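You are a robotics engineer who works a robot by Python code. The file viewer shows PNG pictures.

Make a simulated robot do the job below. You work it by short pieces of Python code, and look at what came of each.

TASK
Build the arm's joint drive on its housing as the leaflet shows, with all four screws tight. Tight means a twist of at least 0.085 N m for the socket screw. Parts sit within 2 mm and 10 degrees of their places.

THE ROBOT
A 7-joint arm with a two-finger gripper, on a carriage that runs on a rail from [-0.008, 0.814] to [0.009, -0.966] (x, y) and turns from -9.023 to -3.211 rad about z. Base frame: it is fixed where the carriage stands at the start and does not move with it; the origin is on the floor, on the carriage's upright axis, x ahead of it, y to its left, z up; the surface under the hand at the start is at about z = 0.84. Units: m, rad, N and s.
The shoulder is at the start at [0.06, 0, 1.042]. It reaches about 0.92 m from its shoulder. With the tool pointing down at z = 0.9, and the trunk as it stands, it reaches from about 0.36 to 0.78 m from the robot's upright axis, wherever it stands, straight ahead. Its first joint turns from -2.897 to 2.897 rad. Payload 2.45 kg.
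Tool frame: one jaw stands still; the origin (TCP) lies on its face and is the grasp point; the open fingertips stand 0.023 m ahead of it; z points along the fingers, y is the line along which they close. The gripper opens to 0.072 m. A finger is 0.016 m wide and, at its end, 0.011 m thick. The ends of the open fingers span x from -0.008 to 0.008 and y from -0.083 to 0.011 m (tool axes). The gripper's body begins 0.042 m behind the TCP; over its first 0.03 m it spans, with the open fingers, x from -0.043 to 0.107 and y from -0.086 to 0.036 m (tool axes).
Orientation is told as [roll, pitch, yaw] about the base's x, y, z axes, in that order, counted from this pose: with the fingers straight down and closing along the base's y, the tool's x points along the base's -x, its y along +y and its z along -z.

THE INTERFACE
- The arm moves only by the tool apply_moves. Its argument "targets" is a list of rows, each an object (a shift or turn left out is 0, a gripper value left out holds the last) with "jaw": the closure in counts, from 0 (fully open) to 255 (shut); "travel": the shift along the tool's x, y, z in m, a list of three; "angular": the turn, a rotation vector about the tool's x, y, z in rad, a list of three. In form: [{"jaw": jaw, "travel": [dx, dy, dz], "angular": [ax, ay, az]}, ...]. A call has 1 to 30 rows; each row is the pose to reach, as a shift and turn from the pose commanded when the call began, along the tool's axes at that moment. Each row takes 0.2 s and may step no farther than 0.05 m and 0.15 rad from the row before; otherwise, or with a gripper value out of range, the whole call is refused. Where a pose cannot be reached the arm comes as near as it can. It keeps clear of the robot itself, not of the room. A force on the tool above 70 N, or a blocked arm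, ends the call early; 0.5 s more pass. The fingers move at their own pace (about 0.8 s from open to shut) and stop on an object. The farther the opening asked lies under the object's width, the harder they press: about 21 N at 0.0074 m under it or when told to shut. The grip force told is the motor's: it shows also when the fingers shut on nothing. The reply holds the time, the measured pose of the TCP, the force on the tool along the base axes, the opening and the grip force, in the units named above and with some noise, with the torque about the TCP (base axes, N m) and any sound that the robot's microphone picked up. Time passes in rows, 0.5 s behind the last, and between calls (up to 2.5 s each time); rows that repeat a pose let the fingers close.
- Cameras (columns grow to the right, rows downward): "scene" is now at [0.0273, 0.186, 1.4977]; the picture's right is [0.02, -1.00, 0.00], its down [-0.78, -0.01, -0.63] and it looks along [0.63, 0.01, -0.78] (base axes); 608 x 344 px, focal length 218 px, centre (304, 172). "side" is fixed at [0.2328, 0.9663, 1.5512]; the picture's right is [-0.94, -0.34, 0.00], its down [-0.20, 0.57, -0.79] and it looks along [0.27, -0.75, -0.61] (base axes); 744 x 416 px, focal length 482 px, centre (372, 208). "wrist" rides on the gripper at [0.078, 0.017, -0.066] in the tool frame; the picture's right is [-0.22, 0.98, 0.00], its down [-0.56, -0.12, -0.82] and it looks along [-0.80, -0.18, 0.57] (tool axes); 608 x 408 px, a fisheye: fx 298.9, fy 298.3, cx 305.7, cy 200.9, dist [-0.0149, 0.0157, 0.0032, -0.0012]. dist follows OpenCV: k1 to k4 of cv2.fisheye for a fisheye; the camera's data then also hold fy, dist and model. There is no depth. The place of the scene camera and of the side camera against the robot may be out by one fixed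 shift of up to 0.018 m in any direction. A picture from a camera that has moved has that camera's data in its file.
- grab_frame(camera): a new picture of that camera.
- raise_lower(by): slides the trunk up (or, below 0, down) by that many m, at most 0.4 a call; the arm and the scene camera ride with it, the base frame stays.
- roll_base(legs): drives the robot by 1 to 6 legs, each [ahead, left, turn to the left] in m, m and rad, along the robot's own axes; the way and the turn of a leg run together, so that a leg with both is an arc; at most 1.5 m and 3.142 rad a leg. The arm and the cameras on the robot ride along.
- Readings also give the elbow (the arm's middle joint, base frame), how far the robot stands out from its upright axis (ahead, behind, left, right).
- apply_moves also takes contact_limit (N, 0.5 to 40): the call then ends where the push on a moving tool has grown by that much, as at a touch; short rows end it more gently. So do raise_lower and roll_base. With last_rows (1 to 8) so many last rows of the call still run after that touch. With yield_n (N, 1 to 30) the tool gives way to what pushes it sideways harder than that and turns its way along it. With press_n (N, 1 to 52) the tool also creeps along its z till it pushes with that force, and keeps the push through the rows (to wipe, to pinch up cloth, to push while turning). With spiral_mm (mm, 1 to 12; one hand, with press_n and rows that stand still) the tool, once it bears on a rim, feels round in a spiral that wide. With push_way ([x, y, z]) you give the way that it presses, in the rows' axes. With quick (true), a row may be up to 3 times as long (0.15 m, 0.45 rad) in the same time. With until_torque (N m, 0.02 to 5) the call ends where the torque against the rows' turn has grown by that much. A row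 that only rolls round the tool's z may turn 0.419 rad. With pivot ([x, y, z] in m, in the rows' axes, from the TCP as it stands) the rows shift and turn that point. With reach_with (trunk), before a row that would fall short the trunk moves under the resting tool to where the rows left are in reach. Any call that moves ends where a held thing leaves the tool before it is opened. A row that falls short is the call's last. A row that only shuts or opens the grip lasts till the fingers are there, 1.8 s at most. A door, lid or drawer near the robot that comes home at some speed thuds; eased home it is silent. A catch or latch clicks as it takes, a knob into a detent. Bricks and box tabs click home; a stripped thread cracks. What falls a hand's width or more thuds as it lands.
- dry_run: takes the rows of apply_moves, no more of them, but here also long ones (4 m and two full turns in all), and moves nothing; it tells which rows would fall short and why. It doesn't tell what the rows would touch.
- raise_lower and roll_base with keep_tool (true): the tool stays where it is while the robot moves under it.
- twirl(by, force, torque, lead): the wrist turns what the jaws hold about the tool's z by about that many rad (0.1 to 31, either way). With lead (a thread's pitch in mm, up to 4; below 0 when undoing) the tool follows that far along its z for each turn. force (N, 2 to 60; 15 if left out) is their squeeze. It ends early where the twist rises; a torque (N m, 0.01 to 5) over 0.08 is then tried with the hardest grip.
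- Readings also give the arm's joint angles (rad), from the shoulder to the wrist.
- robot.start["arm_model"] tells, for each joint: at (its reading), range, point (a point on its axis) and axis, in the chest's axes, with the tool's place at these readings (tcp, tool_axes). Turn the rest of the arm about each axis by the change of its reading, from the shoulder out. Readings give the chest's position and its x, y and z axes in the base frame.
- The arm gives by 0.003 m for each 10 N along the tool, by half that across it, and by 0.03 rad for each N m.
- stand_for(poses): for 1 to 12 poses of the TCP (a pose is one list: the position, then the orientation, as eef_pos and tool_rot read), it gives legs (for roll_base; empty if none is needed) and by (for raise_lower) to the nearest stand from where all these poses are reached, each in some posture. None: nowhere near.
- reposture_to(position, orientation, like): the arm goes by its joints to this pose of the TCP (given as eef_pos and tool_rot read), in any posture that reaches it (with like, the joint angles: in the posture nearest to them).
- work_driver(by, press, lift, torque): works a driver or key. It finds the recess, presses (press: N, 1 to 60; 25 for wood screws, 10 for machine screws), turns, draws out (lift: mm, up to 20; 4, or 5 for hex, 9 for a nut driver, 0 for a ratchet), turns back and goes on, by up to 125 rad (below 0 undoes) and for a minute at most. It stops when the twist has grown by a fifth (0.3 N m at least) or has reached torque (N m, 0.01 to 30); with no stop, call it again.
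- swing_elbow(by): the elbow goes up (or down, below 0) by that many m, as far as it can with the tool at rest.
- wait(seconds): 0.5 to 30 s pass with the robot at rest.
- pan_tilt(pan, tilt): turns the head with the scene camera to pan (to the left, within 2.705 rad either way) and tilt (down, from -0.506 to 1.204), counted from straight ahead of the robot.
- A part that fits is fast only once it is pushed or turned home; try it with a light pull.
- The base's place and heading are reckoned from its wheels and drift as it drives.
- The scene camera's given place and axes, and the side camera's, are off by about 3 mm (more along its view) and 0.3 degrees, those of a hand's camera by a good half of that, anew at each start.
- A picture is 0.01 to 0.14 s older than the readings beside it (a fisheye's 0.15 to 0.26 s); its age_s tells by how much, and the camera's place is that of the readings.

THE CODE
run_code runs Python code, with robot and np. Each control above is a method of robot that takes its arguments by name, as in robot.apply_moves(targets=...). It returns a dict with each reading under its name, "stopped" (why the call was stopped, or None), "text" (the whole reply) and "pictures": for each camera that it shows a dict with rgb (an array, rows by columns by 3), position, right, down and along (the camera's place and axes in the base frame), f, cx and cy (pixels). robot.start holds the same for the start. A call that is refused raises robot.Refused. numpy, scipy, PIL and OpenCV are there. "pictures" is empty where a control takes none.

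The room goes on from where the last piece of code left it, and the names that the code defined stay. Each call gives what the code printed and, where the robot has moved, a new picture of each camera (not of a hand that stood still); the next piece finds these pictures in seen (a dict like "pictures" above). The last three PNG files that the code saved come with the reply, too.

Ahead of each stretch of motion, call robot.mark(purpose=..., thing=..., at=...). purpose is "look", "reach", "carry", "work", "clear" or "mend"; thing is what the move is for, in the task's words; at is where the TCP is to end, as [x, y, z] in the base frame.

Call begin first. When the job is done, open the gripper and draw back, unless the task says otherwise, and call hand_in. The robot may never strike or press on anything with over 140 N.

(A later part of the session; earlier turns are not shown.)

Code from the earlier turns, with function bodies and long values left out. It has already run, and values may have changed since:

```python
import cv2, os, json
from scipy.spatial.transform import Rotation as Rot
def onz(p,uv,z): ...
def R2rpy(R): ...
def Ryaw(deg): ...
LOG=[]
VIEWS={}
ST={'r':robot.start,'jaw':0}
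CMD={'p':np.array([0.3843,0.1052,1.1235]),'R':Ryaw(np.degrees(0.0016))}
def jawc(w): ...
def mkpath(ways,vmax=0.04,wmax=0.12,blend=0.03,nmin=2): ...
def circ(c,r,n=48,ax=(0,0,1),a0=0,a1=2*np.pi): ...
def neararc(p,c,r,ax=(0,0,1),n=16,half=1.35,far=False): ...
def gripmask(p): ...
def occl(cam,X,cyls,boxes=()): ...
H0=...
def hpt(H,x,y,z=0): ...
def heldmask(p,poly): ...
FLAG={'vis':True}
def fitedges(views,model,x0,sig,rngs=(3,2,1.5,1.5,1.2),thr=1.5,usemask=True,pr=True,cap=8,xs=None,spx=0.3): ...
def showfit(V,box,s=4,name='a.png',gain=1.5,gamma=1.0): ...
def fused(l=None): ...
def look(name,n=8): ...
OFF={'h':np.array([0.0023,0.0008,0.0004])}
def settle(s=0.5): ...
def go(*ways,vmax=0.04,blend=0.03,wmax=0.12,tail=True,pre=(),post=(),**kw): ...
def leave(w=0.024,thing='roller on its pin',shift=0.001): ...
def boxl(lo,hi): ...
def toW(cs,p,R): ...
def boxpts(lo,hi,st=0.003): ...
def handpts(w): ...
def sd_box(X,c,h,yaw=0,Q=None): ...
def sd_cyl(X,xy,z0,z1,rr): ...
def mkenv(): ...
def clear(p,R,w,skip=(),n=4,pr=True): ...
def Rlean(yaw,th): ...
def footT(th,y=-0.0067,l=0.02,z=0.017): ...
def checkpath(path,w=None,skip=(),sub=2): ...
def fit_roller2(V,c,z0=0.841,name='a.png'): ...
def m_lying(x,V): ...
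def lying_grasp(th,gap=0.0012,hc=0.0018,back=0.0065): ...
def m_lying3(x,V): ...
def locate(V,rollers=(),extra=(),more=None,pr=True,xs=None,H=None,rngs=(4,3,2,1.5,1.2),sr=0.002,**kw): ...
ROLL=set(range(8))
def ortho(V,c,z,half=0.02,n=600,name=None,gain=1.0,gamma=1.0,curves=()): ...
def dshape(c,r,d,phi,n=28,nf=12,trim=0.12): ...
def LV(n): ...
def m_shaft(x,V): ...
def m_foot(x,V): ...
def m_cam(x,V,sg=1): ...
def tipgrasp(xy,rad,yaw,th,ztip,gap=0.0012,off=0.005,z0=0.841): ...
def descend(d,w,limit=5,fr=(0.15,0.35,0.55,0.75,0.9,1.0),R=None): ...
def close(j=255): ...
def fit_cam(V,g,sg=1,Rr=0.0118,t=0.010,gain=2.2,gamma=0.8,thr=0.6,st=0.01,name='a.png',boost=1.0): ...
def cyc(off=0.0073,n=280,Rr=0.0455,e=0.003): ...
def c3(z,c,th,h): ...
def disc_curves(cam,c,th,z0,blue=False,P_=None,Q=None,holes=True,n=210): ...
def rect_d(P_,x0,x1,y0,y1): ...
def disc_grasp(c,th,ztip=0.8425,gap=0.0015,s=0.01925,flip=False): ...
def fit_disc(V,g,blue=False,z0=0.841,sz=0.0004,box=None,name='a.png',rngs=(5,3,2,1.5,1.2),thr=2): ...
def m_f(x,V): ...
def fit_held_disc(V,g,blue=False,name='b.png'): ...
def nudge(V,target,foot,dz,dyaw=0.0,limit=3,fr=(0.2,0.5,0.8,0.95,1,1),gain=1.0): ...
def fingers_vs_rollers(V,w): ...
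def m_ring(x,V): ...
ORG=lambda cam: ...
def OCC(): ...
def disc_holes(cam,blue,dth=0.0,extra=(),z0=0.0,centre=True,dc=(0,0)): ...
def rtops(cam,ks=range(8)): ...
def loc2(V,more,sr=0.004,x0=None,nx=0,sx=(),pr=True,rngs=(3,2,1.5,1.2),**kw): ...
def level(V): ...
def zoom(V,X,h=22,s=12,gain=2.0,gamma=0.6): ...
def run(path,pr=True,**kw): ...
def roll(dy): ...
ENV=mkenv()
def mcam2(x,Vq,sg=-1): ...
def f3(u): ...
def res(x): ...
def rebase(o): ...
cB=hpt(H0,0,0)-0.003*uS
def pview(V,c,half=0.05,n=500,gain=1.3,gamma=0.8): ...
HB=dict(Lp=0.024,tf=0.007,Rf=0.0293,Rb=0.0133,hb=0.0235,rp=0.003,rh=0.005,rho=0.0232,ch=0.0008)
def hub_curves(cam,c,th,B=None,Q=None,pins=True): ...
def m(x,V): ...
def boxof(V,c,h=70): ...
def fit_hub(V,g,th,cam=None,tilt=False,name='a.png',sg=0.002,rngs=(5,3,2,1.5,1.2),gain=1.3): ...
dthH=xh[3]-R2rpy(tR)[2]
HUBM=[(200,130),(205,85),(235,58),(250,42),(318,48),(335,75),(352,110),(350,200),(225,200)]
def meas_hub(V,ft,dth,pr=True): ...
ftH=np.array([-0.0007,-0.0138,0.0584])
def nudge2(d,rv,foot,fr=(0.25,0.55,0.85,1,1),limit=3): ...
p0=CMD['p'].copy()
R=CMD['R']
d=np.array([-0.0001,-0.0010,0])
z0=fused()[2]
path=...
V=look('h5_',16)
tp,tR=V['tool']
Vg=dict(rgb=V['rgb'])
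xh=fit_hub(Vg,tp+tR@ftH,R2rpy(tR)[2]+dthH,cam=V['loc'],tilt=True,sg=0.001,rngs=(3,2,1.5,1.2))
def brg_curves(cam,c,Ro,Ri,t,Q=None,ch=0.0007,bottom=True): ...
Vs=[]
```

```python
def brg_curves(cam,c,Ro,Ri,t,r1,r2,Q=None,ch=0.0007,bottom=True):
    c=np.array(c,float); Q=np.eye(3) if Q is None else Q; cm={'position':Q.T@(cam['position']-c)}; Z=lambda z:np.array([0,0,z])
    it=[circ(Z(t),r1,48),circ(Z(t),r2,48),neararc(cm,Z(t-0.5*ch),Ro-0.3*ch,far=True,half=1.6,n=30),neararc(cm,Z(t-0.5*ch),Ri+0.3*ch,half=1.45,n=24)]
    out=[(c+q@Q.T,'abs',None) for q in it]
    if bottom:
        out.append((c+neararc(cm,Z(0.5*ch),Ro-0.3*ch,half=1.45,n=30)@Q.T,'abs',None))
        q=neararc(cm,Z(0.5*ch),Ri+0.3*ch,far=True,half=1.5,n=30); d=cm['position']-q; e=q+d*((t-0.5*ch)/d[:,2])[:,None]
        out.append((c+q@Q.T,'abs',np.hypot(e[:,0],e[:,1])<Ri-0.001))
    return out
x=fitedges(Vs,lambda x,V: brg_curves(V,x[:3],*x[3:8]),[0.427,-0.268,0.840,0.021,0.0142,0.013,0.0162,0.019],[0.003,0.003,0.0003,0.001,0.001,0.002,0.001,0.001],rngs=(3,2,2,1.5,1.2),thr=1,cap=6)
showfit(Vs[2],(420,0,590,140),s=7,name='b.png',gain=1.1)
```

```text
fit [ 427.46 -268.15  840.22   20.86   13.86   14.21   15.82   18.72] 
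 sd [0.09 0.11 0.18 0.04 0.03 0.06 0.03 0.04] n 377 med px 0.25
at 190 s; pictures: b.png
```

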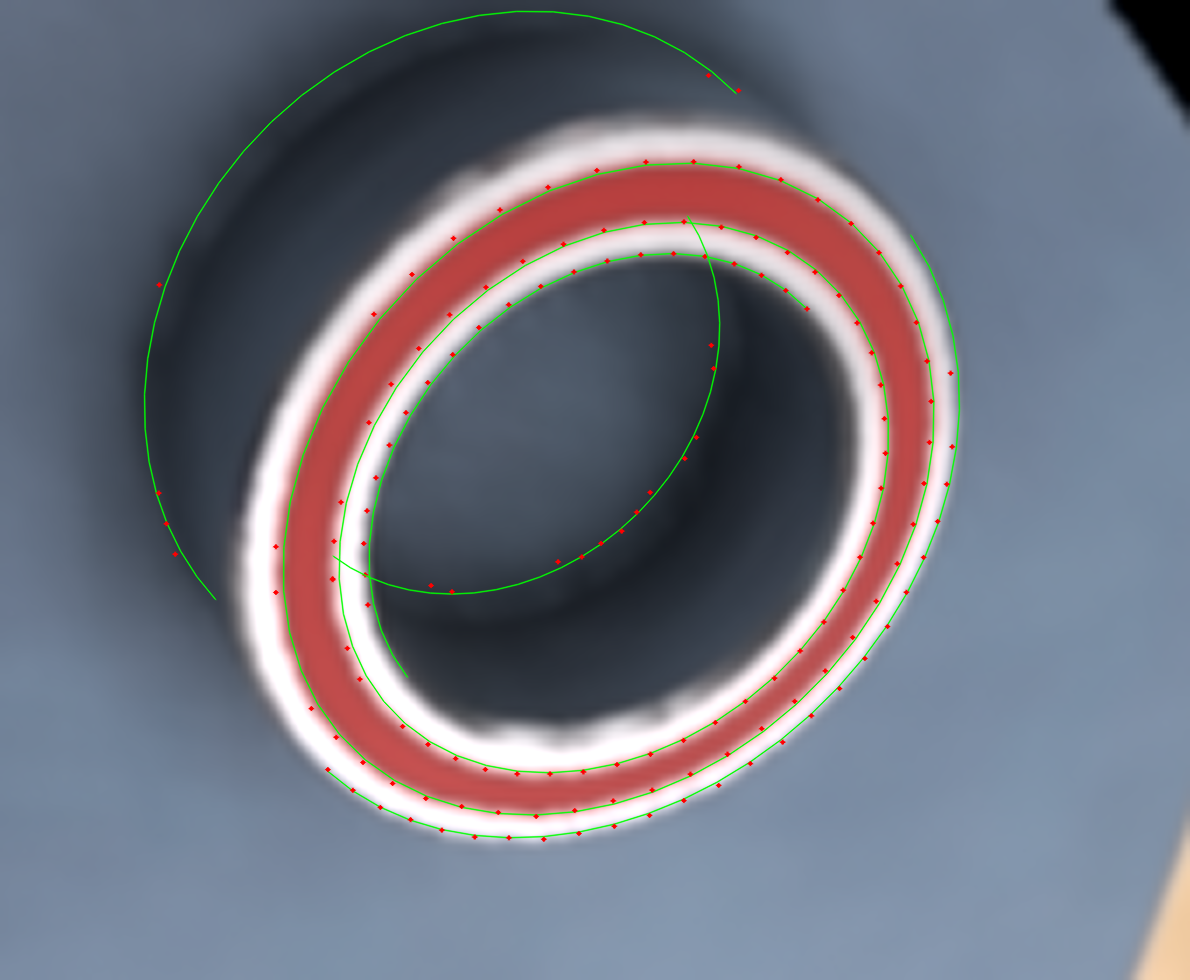

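```python
BR=dict(zip(['Ro','Ri','t','r1','r2'],x[3:8]))
rebase([-0.0015,-0.0005,0.0]); OFF['h'][:]=0; OFF['d'][:]=0
ENV.pop('hub'); ENV['hubs']=lambda X: np.minimum(sd_cyl(X,hpt(H0,0,0),0.9,0.934,0.030),sd_cyl(X,hpt(H0,0,0),0.9,0.958,0.014))
ENV['bearing']=lambda X: sd_cyl(X,[0.4275,-0.268],0.841,0.855,0.021)
r=leave(0.037,'hub on the discs',0.003)
Rb=Ryaw(12); bc=np.array([0.4275,-0.268,0.841]); ftg=np.array([0.0004,-0.0245,0.0255])
pg=bc-Rb@ftg; ph=pg+[0,0,0.022]; p0=CMD['p'].copy()
ways=[(p0+[0,0,0.038],None,jawc(0.037)),(p0+[-0.02,-0.07,0.045],Ryaw(30),jawc(0.05)),(ph+[0.008,0.035,0.06],Rb,jawc(0.051)),(ph,Rb)]
path=mkpath(ways,vmax=0.04,blend=0.02,wmax=0.12); print(len(path)); c=checkpath(path,skip=('table',)); clear(pg,Rb,0.05,skip=('table','bearing'))
if c>1.5:
    robot.mark(purpose='reach',thing='bearing',at=list(pg))
    r=go(*ways,blend=0.02); settle(); V=look('g1',16)
    def fit_brg(V,g,cam=None,sg=(0.003,0.003,0.001),free=False,rngs=(5,3,2,1.5,1.2),name='a.png',tilt=0.002,bottom=True):
        W_=dict(cam or V); W_['gm']=gripmask(dict(rgb=V['rgb']))
        s=0.0006 if free else 0.00003
        x=fitedges([W_],lambda x,W_: brg_curves(W_,x[:3],*x[3:8],Q=Rot.from_rotvec([x[8],x[9],0]).as_matrix(),bottom=bottom),[*g]+[BR[k] for k in ('Ro','Ri','t','r1','r2')]+[0,0],list(sg)+[s,s,3*s,s,s,tilt,tilt],rngs=rngs,thr=1,cap=6)
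        showfit(W_,(180,50,360,210),s=6,name=name,gain=1.1); return x
    g=onz(V,(262,118),0.854).ravel(); print(g)
    xb=fit_brg(V,bc,free=True,rngs=(2,2,1.5,1.2))
```

```text
t 191.1 pos [0.5281, 0.0912, 0.9609] rot [-0.002, 0.006, 0.642] F [0.2, -0.7, 0.7] T [-0.03, 0.03, 0.04] w 0.0369 0.0 STOP: 
13
path clearance (3.4, 'fix', 'hubs', 0, array([0.527, 0.092, 0.97 ]))
[(14.5, 'mov', 'tray'), (34.5, 'body', 'tray'), (44.2, 'motor', 'tray'), (50.8, 'mov', 's2')]
t 194.6 pos [0.4249, -0.2441, 0.89] rot [0.001, 0.006, 0.215] F [0.2, 0.6, -0.5] T [0.01, -0.01, -0.02] w 0.0505 0.0 STOP: 
t 195.1 pos [0.4249, -0.2441, 0.8901] rot [0.001, 0.006, 0.215] F [0.5, 0.0, 0.1] T [0.02, 0.01, -0.05] w 0.0505 0.0 STOP: 
   | mean force: [-0.17, -0.13, 0.16]
g1 cmd [ 0.4228 -0.244   0.8885] fused [ 0.4231 -0.2442  0.8898] [0.002  0.0054 0.2135]
[ 0.4252 -0.2635  0.854 ]
fit [ 428.28 -267.79  841.4    21.07   13.72   12.75   16.09   19.19   -0.09    0.38] 
 sd [0.65 0.18 0.87 0.18 0.13 0.28 0.14 0.17 1.93 1.93] n 60 med px 0.29
at 195 s; pictures: scene, wrist, side, a.png
```

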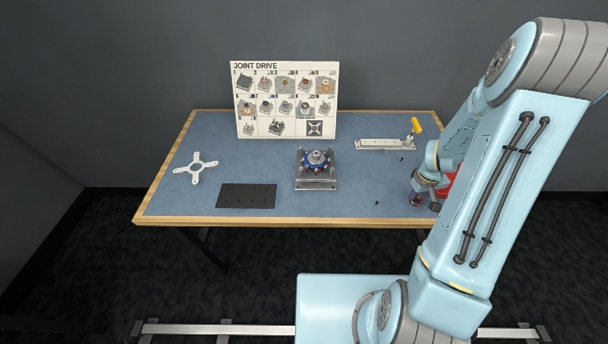

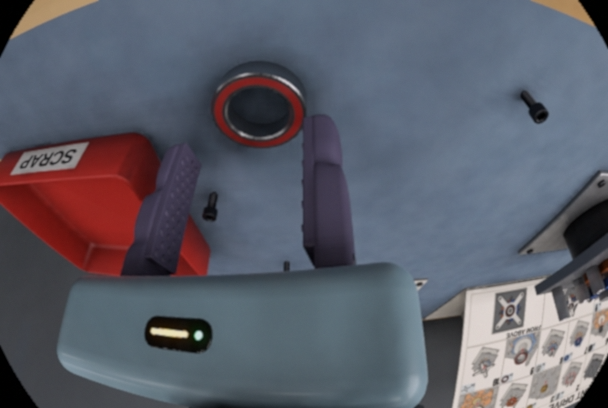

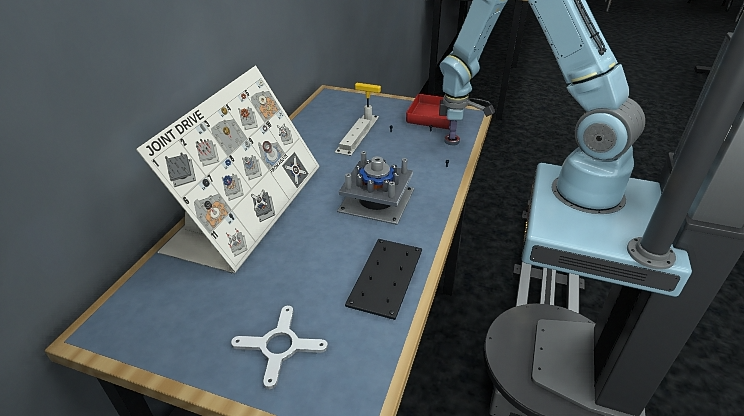

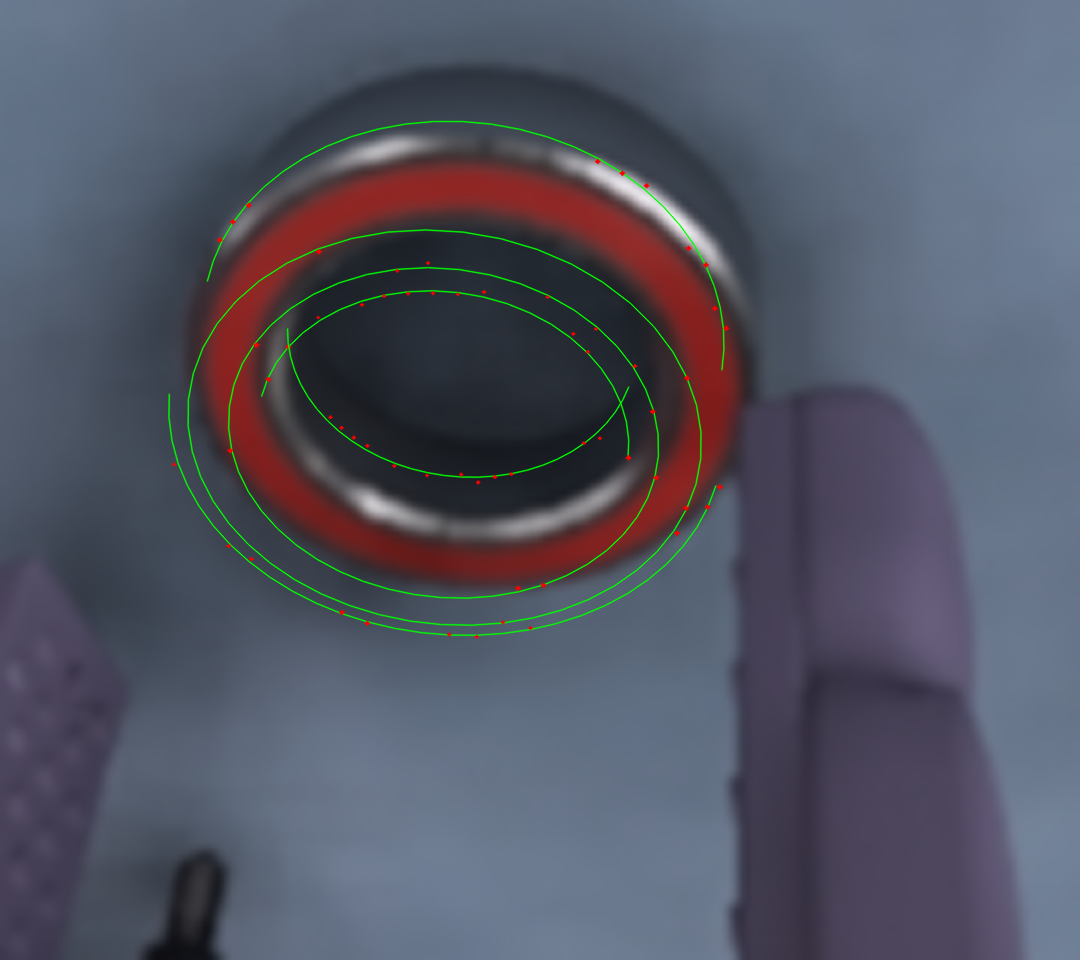

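```python
def red_fit(V,g,cam=None,sg=(0.004,0.004,0.002),sr=0.0003,tilt=0.002,rngs=(8,5,3,2,1.5,1.2),name='b.png'):
    W_=dict(cam or V); f=V['f32']; rd=np.clip(f[...,0]-f[...,2],0,255); W_['f32']=np.dstack([rd*1.5]*3); W_['gm']=gripmask(dict(rgb=V['rgb'])); W_.pop('sm',None)
    def m(x,W_):
        Q=Rot.from_rotvec([x[5],x[6],0]).as_matrix(); return [x[:3]+circ([0,0,0],x[3],60)@Q.T,x[:3]+circ([0,0,0],x[4],60)@Q.T]
    x=fitedges([W_],m,[*g,BR['r1'],BR['r2'],0,0],list(sg)+[sr,sr,tilt,tilt],rngs=rngs,thr=2,cap=10)
    showfit(W_,(180,50,360,210),s=6,name=name,gain=1.1); return x
g=onz(V,(258,112),0.854).ravel(); print(g)
xr=red_fit(V,g,rngs=(3,2,1.5,1.2))
BR['t']=0.0125; BR['r1'],BR['r2']=xr[3:5]
xb=fit_brg(V,xr[:3]-[0,0,0.0125],free=True,rngs=(2,2,1.5,1.2),sg=(0.001,0.001,0.001))
```

```text
[ 0.4218 -0.2649  0.854 ]
fit [ 422.2  -264.9   855.47   15.63   19.04   -0.01    0.83] 
 sd [0.8  0.21 1.03 0.16 0.19 1.64 1.65] n 117 med px 0.06
fit [ 422.72 -265.02  843.52   21.24   13.47   11.31   15.7    19.19    1.22    0.31] 
 sd [0.52 0.14 0.75 0.15 0.1  0.13 0.11 0.13 1.67 1.76] n 129 med px 0.08
at 195 s; pictures: b.png, a.png
```

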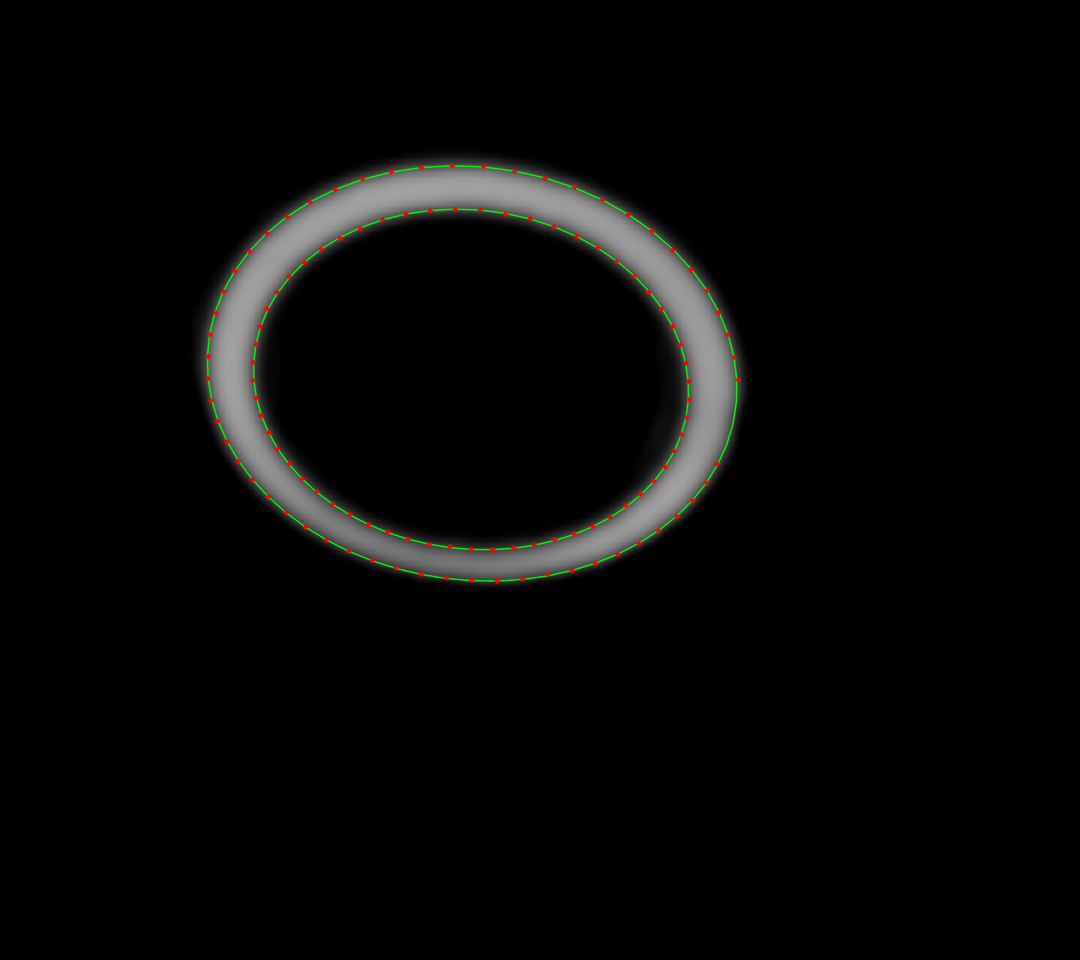

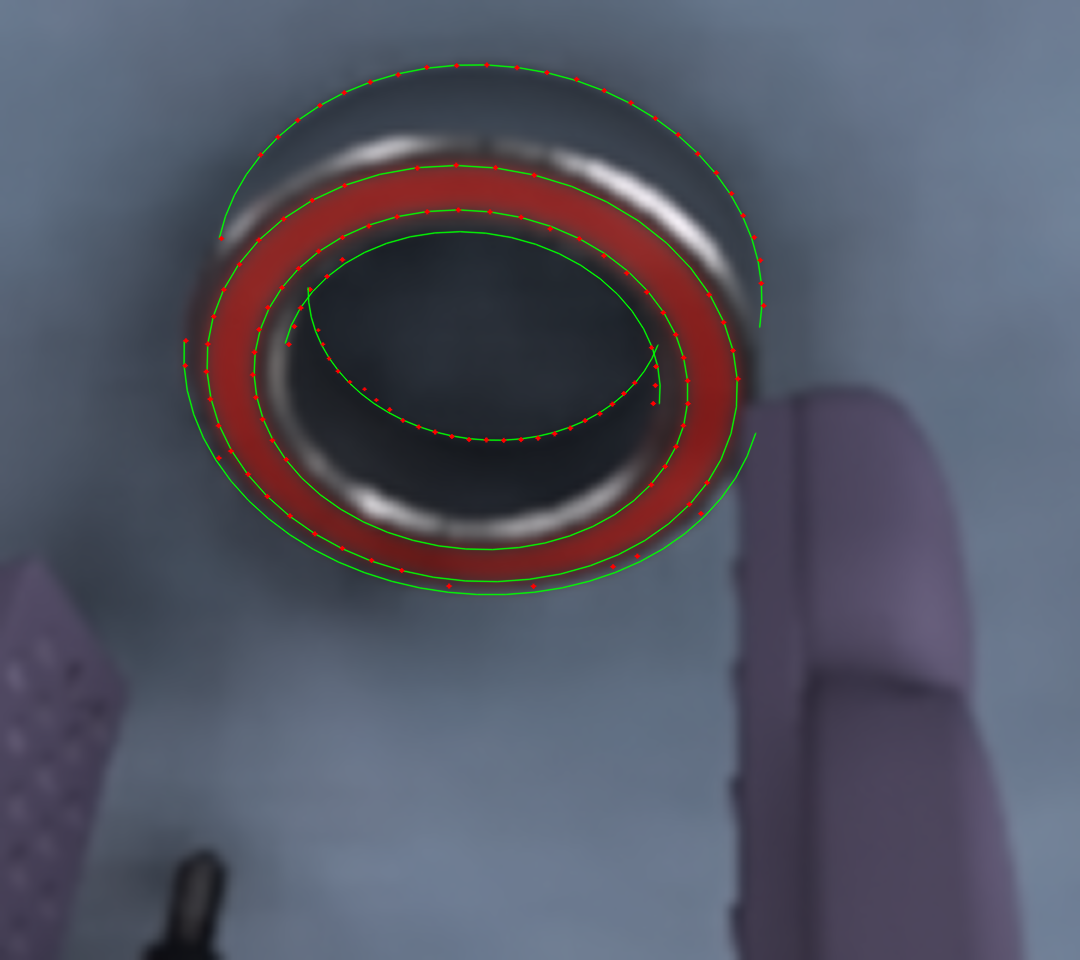

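```python
k=(V['position'][2]-0.8403)/(V['position'][2]-xb[2]); bc=V['position']+k*(xb[:3]-V['position']); BR=dict(zip(['Ro','Ri','t','r1','r2'],k*xb[3:8])); print(k,bc,BR)
tp,tR=V['fp']; foot=tR.T@(bc-tp); print(foot)
d=tR@(foot-np.array([0.0004,-0.0245,0.0258])); print(d)
robot.mark(purpose='reach',thing='bearing',at=list(CMD['p']+d))
r=descend(d,0.050,limit=4,fr=(0.1,0.25,0.45,0.65,0.85,1.0))
V=look('g2',16); xr=red_fit(V,bc+[0,0,BR['t']],sr=0.00003); xb=fit_brg(V,xr[:3]-[0,0,BR['t']],rngs=(2,1.5,1.2),sg=(0.001,0.001,0.001)); tp,tR=V['fp']; print(tR.T@(xb[:3]-tp))
```

```text
1.028553114149114 [ 0.425  -0.2656  0.8403] {'Ro': np.float64(0.02184513753048985), 'Ri': np.float64(0.013856942860037998), 't': np.float64(0.011633103286782704), 'r1': np.float64(0.01614726665566289), 'r2': np.float64(0.019740602122619758)}
[ 0.0025 -0.0214  0.0495]
[-0.0028  0.0026 -0.0237]
t 196.8 pos [0.4229, -0.2437, 0.8666] rot [0.001, 0.006, 0.215] F [-0.4, -0.8, 0.1] T [-0.02, 0.0, -0.03] w 0.0505 0.1 STOP: 
g2 cmd [ 0.42   -0.2414  0.8648] fused [ 0.4205 -0.2423  0.8658] [0.0021 0.0054 0.2144]
fit [ 425.06 -264.8   851.47   16.17   19.72    0.48    0.3 ] 
 sd [0.13 0.04 0.13 0.02 0.03 1.45 1.47] n 116 med px 0.07
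fit [ 425.04 -264.78  839.95   21.85   13.85   11.6    16.15   19.74    0.73   -0.16] 
 sd [0.12 0.04 0.14 0.03 0.03 0.06 0.02 0.02 1.53 1.6 ] n 118 med px 0.1
[ 0.0002 -0.023   0.0258]
at 197 s; pictures: scene, wrist, side, b.png, a.png
```

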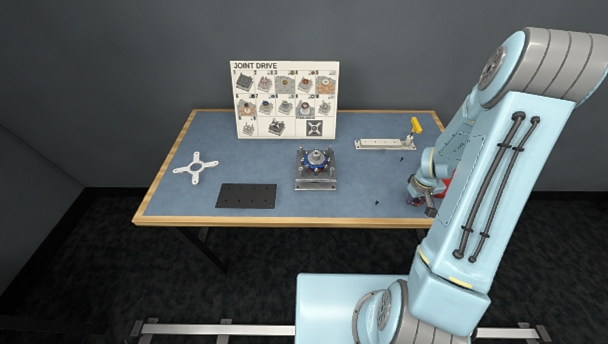

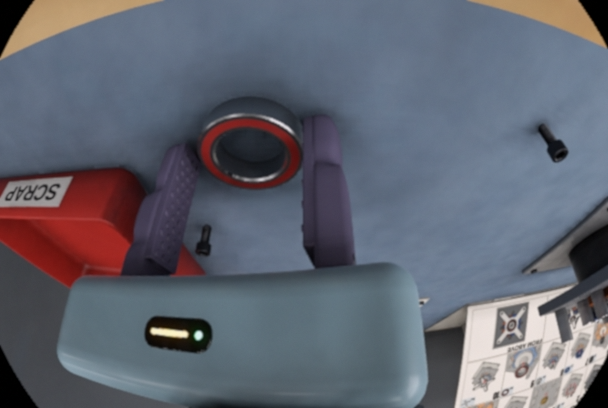

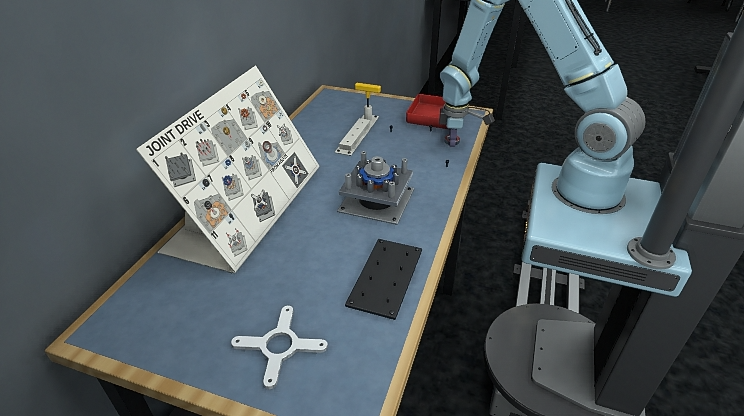

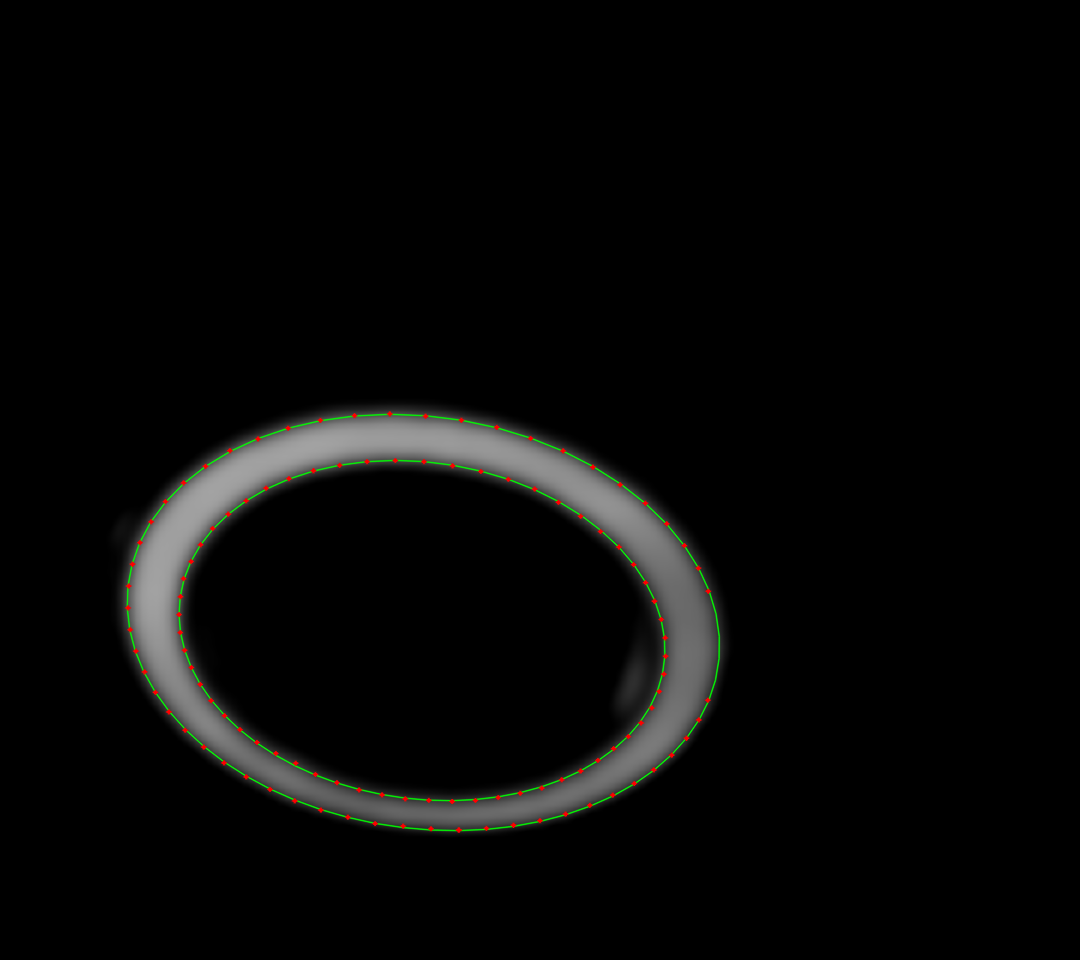

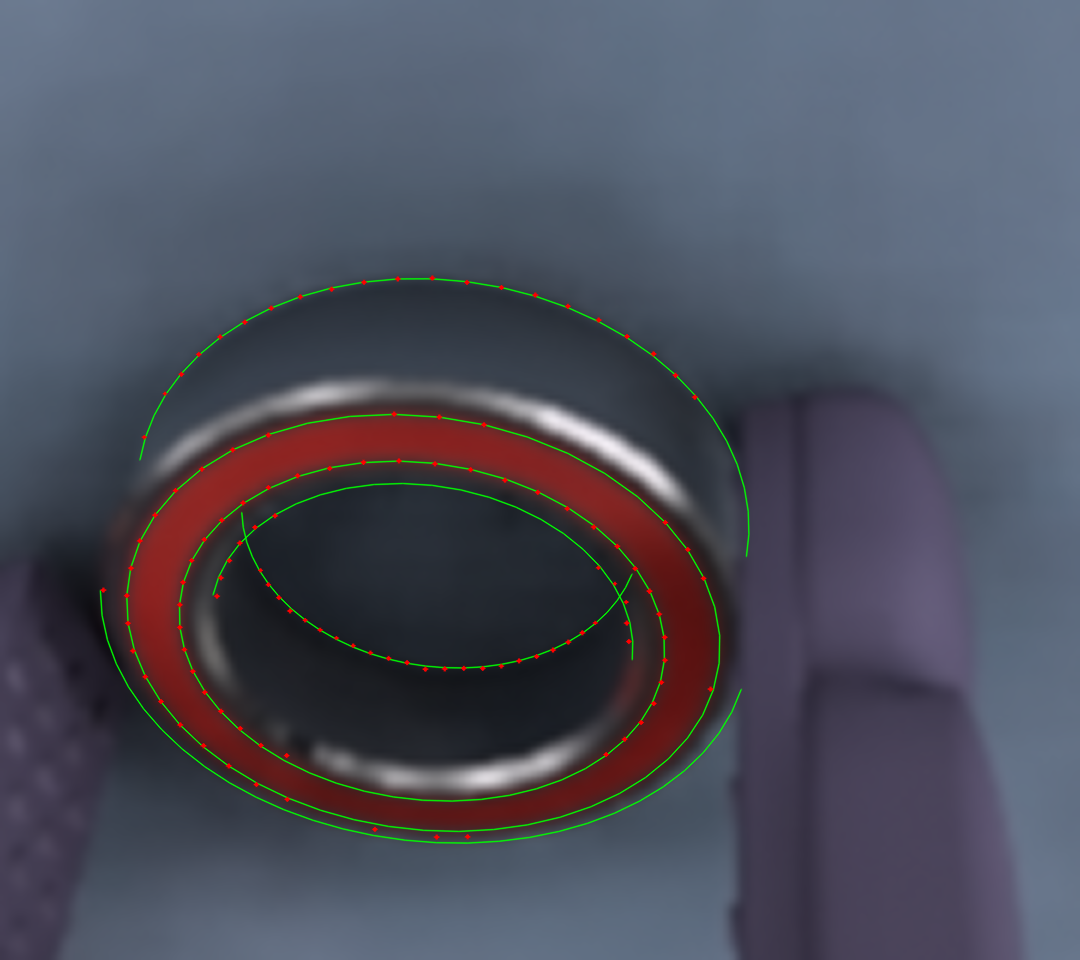

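```python
r=close(255)
if 0.041<LOG[-1]['width']<0.046:
    ftG=np.array([0.0002,-0.0220,0.0257]); Rp=Ryaw(22); AX=hpt(H0,0,0)+[-0.0003,0,0]
    ph=AX+[0,0,0.057+0.006]-Rp@ftG; p0=CMD['p'].copy()
    ways=[(p0+[0,0,0.05],None),(np.r_[p0[:2]*0.6+ph[:2]*0.4,ph[2]+0.015],Ryaw(17)),(ph+[-0.002,-0.008,0.02],Rp),(ph,Rp)]
    path=mkpath(ways,vmax=0.04,blend=0.02,wmax=0.12); print(len(path)); c=checkpath(path,w=0.044,skip=('table','bearing'))
    if c>5:
        robot.mark(purpose='carry',thing='bearing',at=list(ph-[0,0,0.03]))
        r=go(*ways,blend=0.02); settle()
        V=look('g3',24); BM=[(196,140),(205,110),(230,96),(270,96),(305,120),(310,195),(200,195)]
        heldmask(V,BM); locate(V,rollers=ROLL,xs=np.zeros(6),rngs=(6,4,3,2,1.5,1.2),extra=[(*cB[:2],0.915,0.926,0.041),(*AX[:2],0.92,0.935,0.031),(*AX[:2],0.92,0.959,0.015)]); print('cmd-vis',CMD['p']-V['tool'][0]); showfit(V,(40,0,520,260),s=3,name='c.png')
        tp,tR=V['tool']; xr=red_fit(V,tp+tR@ftG+[0,0,BR['t']],cam=V['loc'],sr=0.00003,tilt=0.006); xb=fit_brg(V,xr[:3]-[0,0,BR['t']],cam=V['loc'],rngs=(2,1.5,1.2),sg=(0.001,0.001,0.001),tilt=0.006); print(tR.T@(xb[:3]-tp),xb[:3]-hpt(H0,0,0))
```

```text
t 197.9 pos [0.423, -0.2438, 0.8667] rot [0.001, 0.006, 0.215] F [-0.6, 0.2, -0.4] T [-0.01, 0.03, 0.01] w 0.0425 21.1 STOP: 
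   | mean force: [-0.17, 0.02, -0.04]
13
path clearance (11.4, 'mov', 'hubs', 12, array([0.53 , 0.099, 0.989]))
t 201.4 pos [0.5305, 0.1009, 0.9907] rot [-0.004, 0.01, 0.392] F [-0.5, 0.2, -0.7] T [0.02, -0.05, 0.01] w 0.0425 20.3 STOP: 
t 201.9 pos [0.5306, 0.1009, 0.9904] rot [-0.004, 0.01, 0.392] F [1.1, -1.1, 0.0] T [-0.01, 0.0, -0.03] w 0.0425 20.5 STOP: 
   | mean force: [0.11, 0.53, -0.61]
g3 cmd [0.5303 0.0995 0.9892] fused [0.5303 0.1    0.9899] [-0.0037  0.0083  0.391 ]
fit [-0.34 -0.51 -0.33  2.39 -1.87 -0.17] 
 sd [0.11 0.13 0.1  0.73 0.9  0.39] n 198 med px 0.23
tool in housing frame [0.5301 0.0997 0.9897] [-0.0022  0.0057  0.3909]
cmd-vis [ 0.0003 -0.0002 -0.0005]
fit [537.56  79.76 975.82  16.18  19.72  -3.25  -1.14] 
 sd [0.15 0.02 0.15 0.02 0.03 2.18 2.38] n 106 med px 0.09
fit [537.58  79.75 964.49  21.85  13.87  11.55  16.14  19.74  -3.2   -8.35] 
 sd [0.14 0.03 0.15 0.03 0.03 0.06 0.02 0.03 2.2  2.44] n 108 med px 0.12
[ 0.0005 -0.0212  0.0253] [-0.0011  0.0007  0.064 ]
at 202 s; pictures: scene, wrist, side, c.png, b.png, a.png
```

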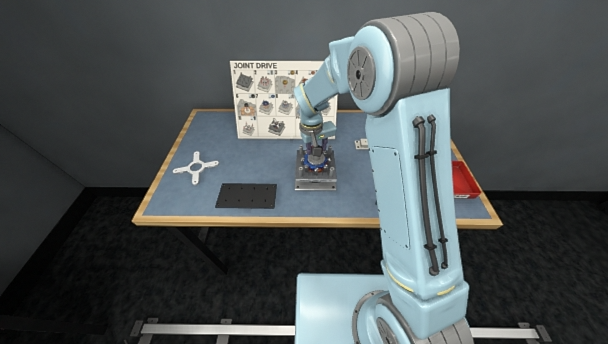

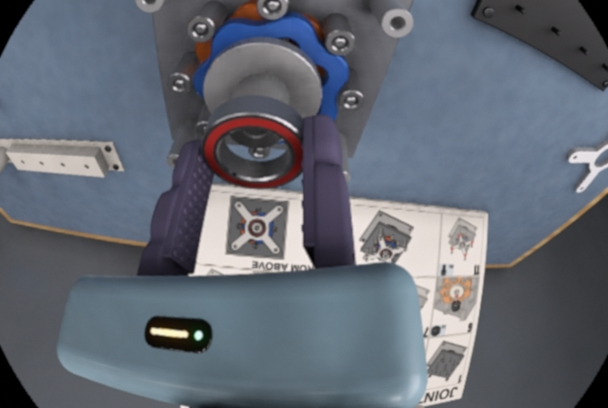

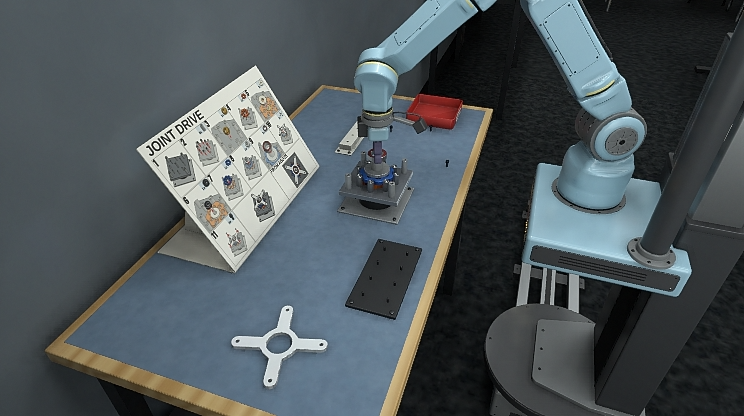

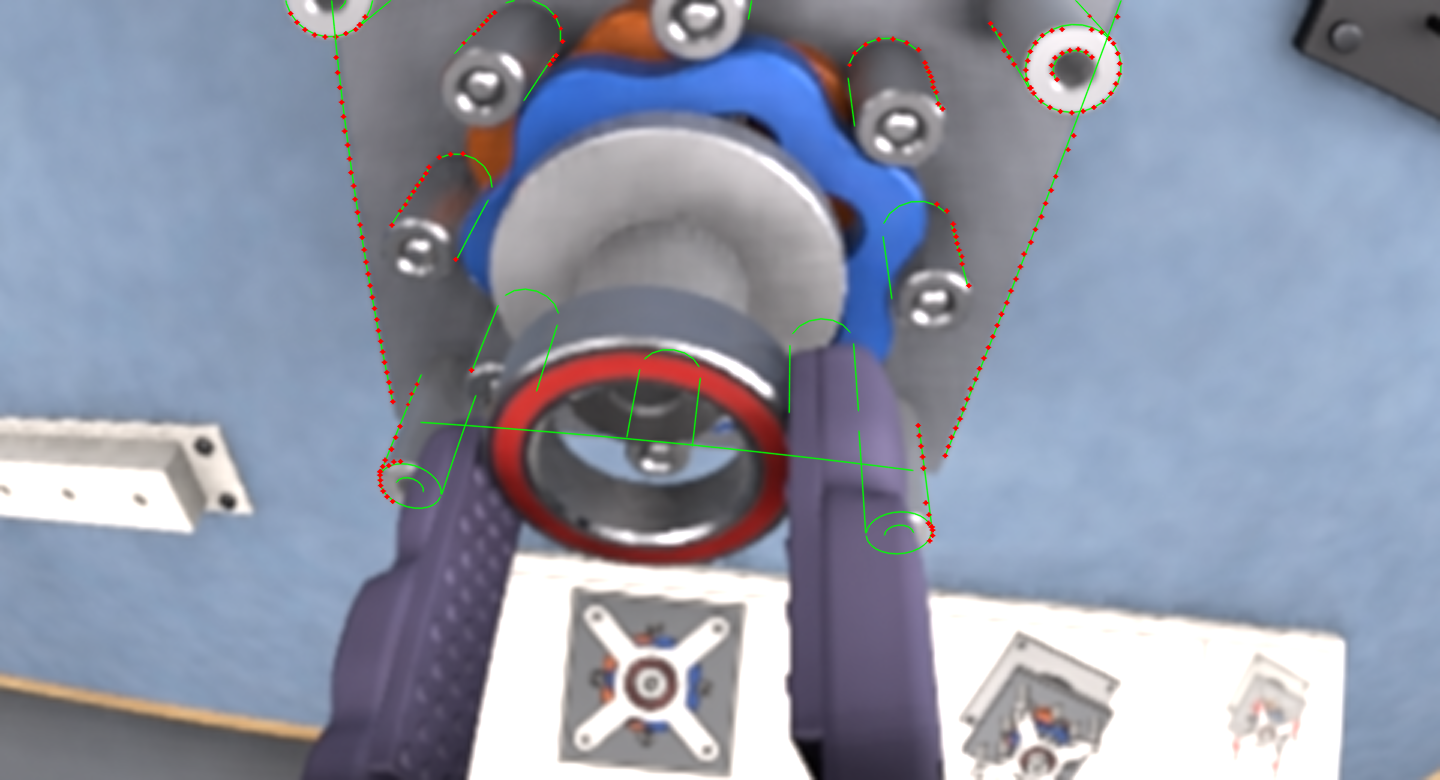

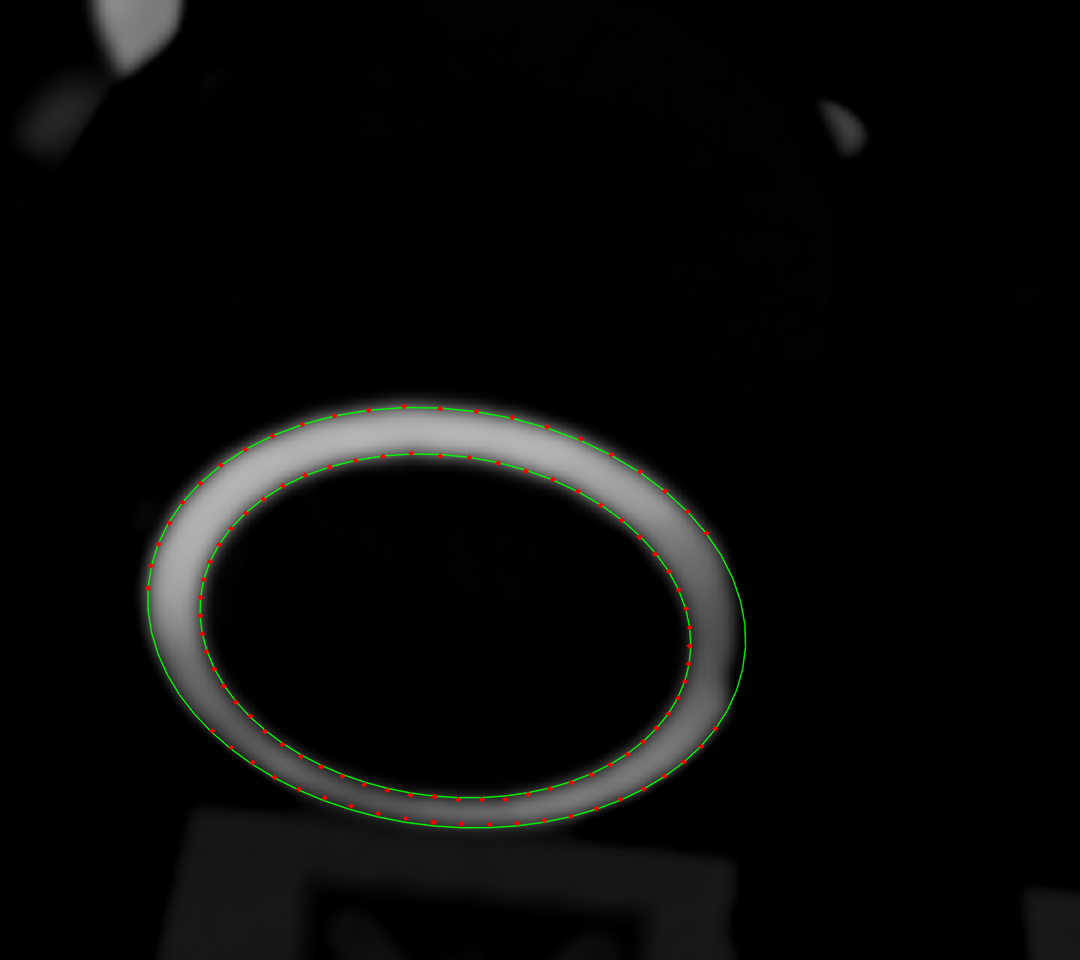

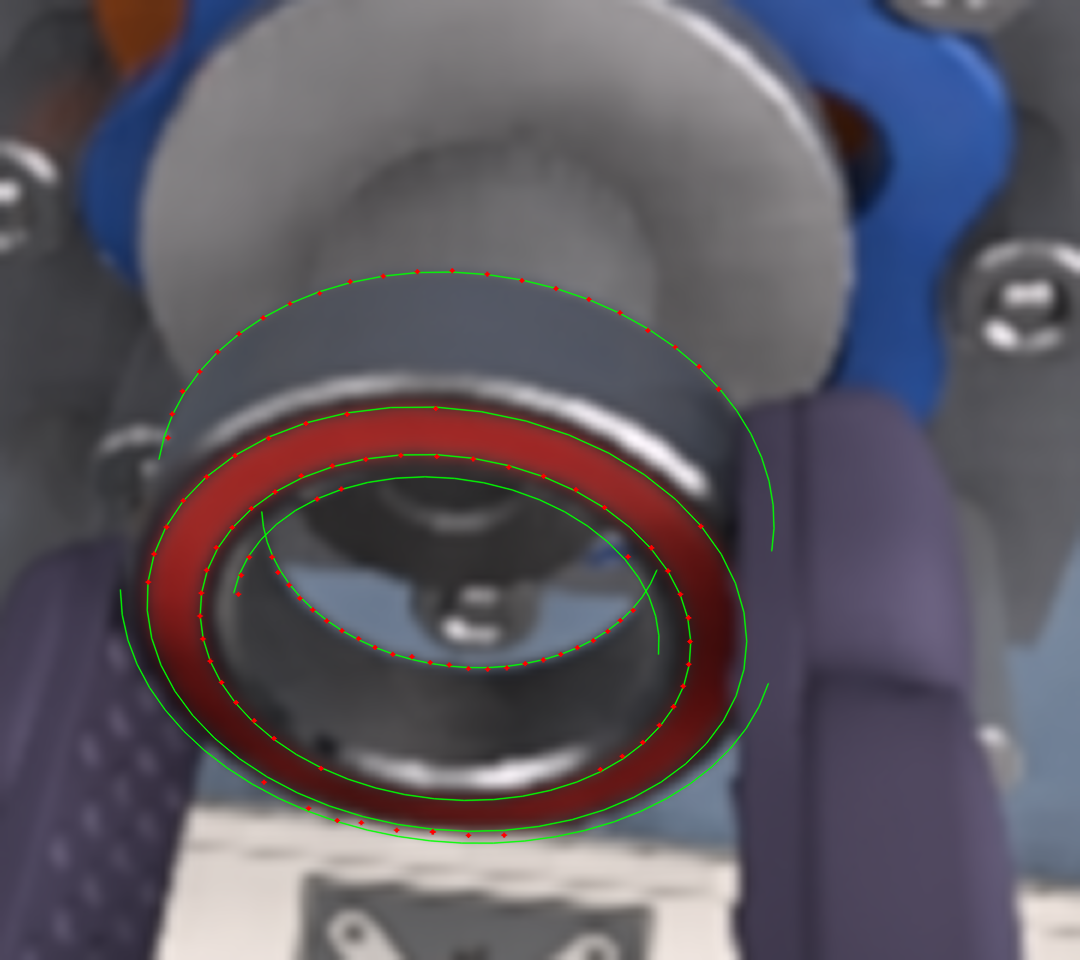

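```python
def hub_seen(V,xb,name='a.png'):
    W_=dict(V['loc']); W_['gm']=gripmask(dict(rgb=V['rgb']))
    def m(x,W_):
        cs=hub_curves(W_,x[:3],0,pins=False); cs.append((neararc(W_,x[:3]+[0,0,HB['Lp']+HB['tf']-0.0004],HB['Rf']-0.0003,half=1.5,n=30)[[0,1,2,3,26,27,28,29]],'abs',np.zeros(8,bool)))
        out=[]
        for q,md,v in cs:
            if FLAG['vis']:
                d=W_['position']-q; ok=np.ones(len(q),bool); rr=[]
                for z in (xb[2],xb[2]+BR['t']):
                    e=q+d*((z-q[:,2])/d[:,2])[:,None]; rr.append(np.hypot(*(e[:,:2]-xb[:2]).T))
                through=(rr[0]<BR['Ri']-0.001)&(rr[1]<BR['Ri']-0.001); out_=occl(W_,q,[(xb[0],xb[1],xb[2]-0.0005,xb[2]+BR['t']+0.0005,BR['Ro']+0.0008)])
                v=(through|out_)&(v if v is not None else True)
            out.append((q,md,v))
        return out
    x=fitedges([W_],m,hpt(H0,0,0,0.0025),[0.001,0.001,0.001],rngs=(3,2,1.5,1.2),thr=0.8,cap=5)
    showfit(W_,(180,20,360,200),s=6,name=name,gain=1.5); print('hub',x-hpt(H0,0,0),'bearing - hub',xb[:3]-x-[0,0,0.0548]); return x
xq=hub_seen(V,xb)
```

```text
fit [538.49  78.32 902.44] 
 sd [0.07 0.04 0.12] n 60 med px 0.18
hub [-0.0002 -0.0007  0.0019] bearing - hub [-0.0009  0.0014  0.0073]
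at 202 s; pictures: a.png
```

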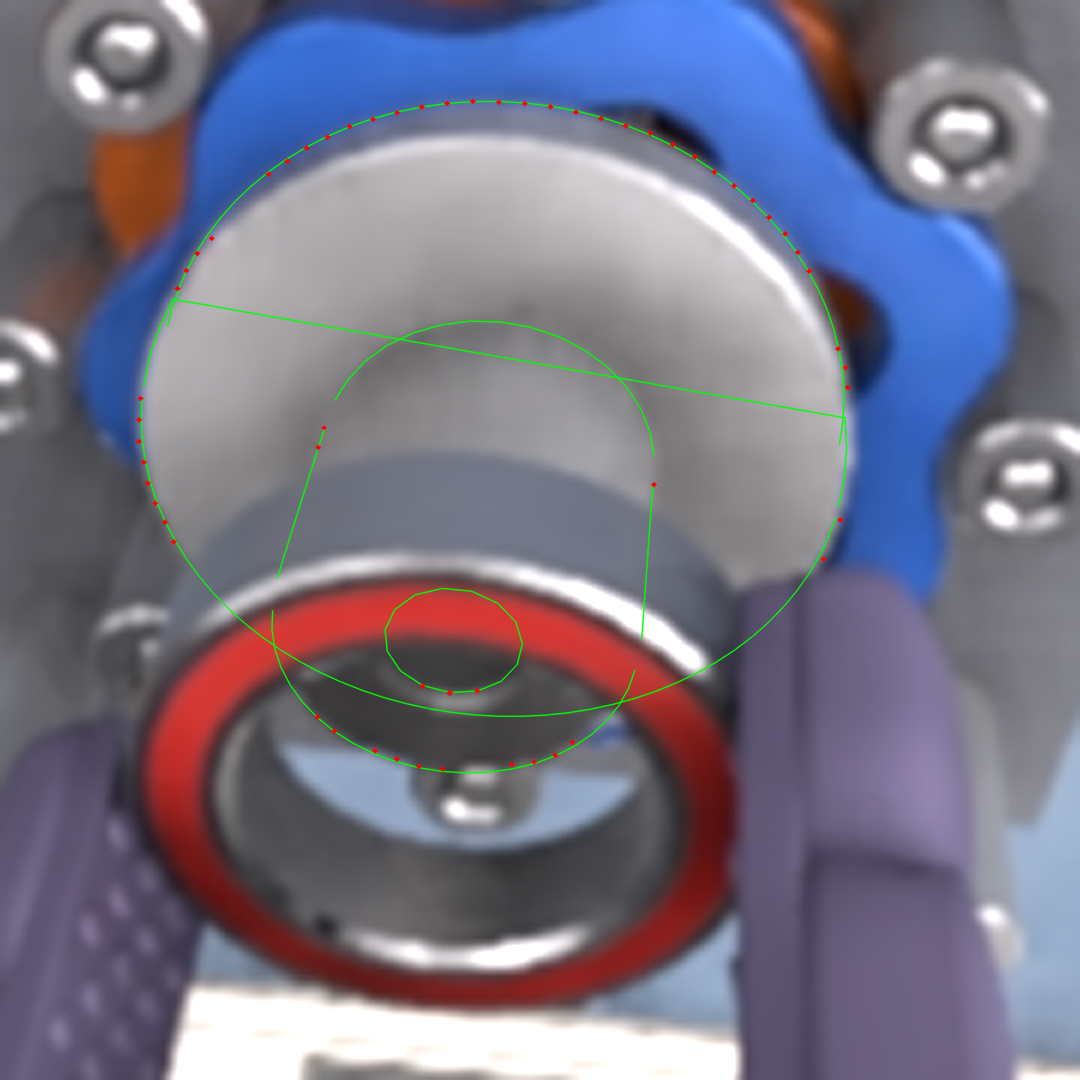

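```python
p0=CMD['p'].copy(); R=CMD['R']; d=np.array([0.0010,-0.0018,0]); z0=fused()[2]
path=[(p0+d*f-[0,0,z],R,255) for f,z in ((0.6,0.0015),(1,0.004),(1,0.006),(1,0.008),(1,0.0105),(1,0.0145),(1,0.019),(1,0.0235),(1,0.028),(1,0.031),(1,0.0335))]
r=run(path,contact_limit=7); print('went',z0-fused()[2],'of',0.0073+0.0237)
```

```text
t 204.8 pos [0.5314, 0.0981, 0.9597] rot [0.0, 0.006, 0.393] F [1.3, 1.6, 0.4] T [0.08, 0.01, 0.01] w 0.0425 20.9 STOP: stopped in row 11: the force on the tool changed by as much as was asked; the commanded pose now lies on the row's line, as far along as the tool got
went 0.030511251031645203 of 0.031
at 205 s; pictures: scene, wrist, side
```

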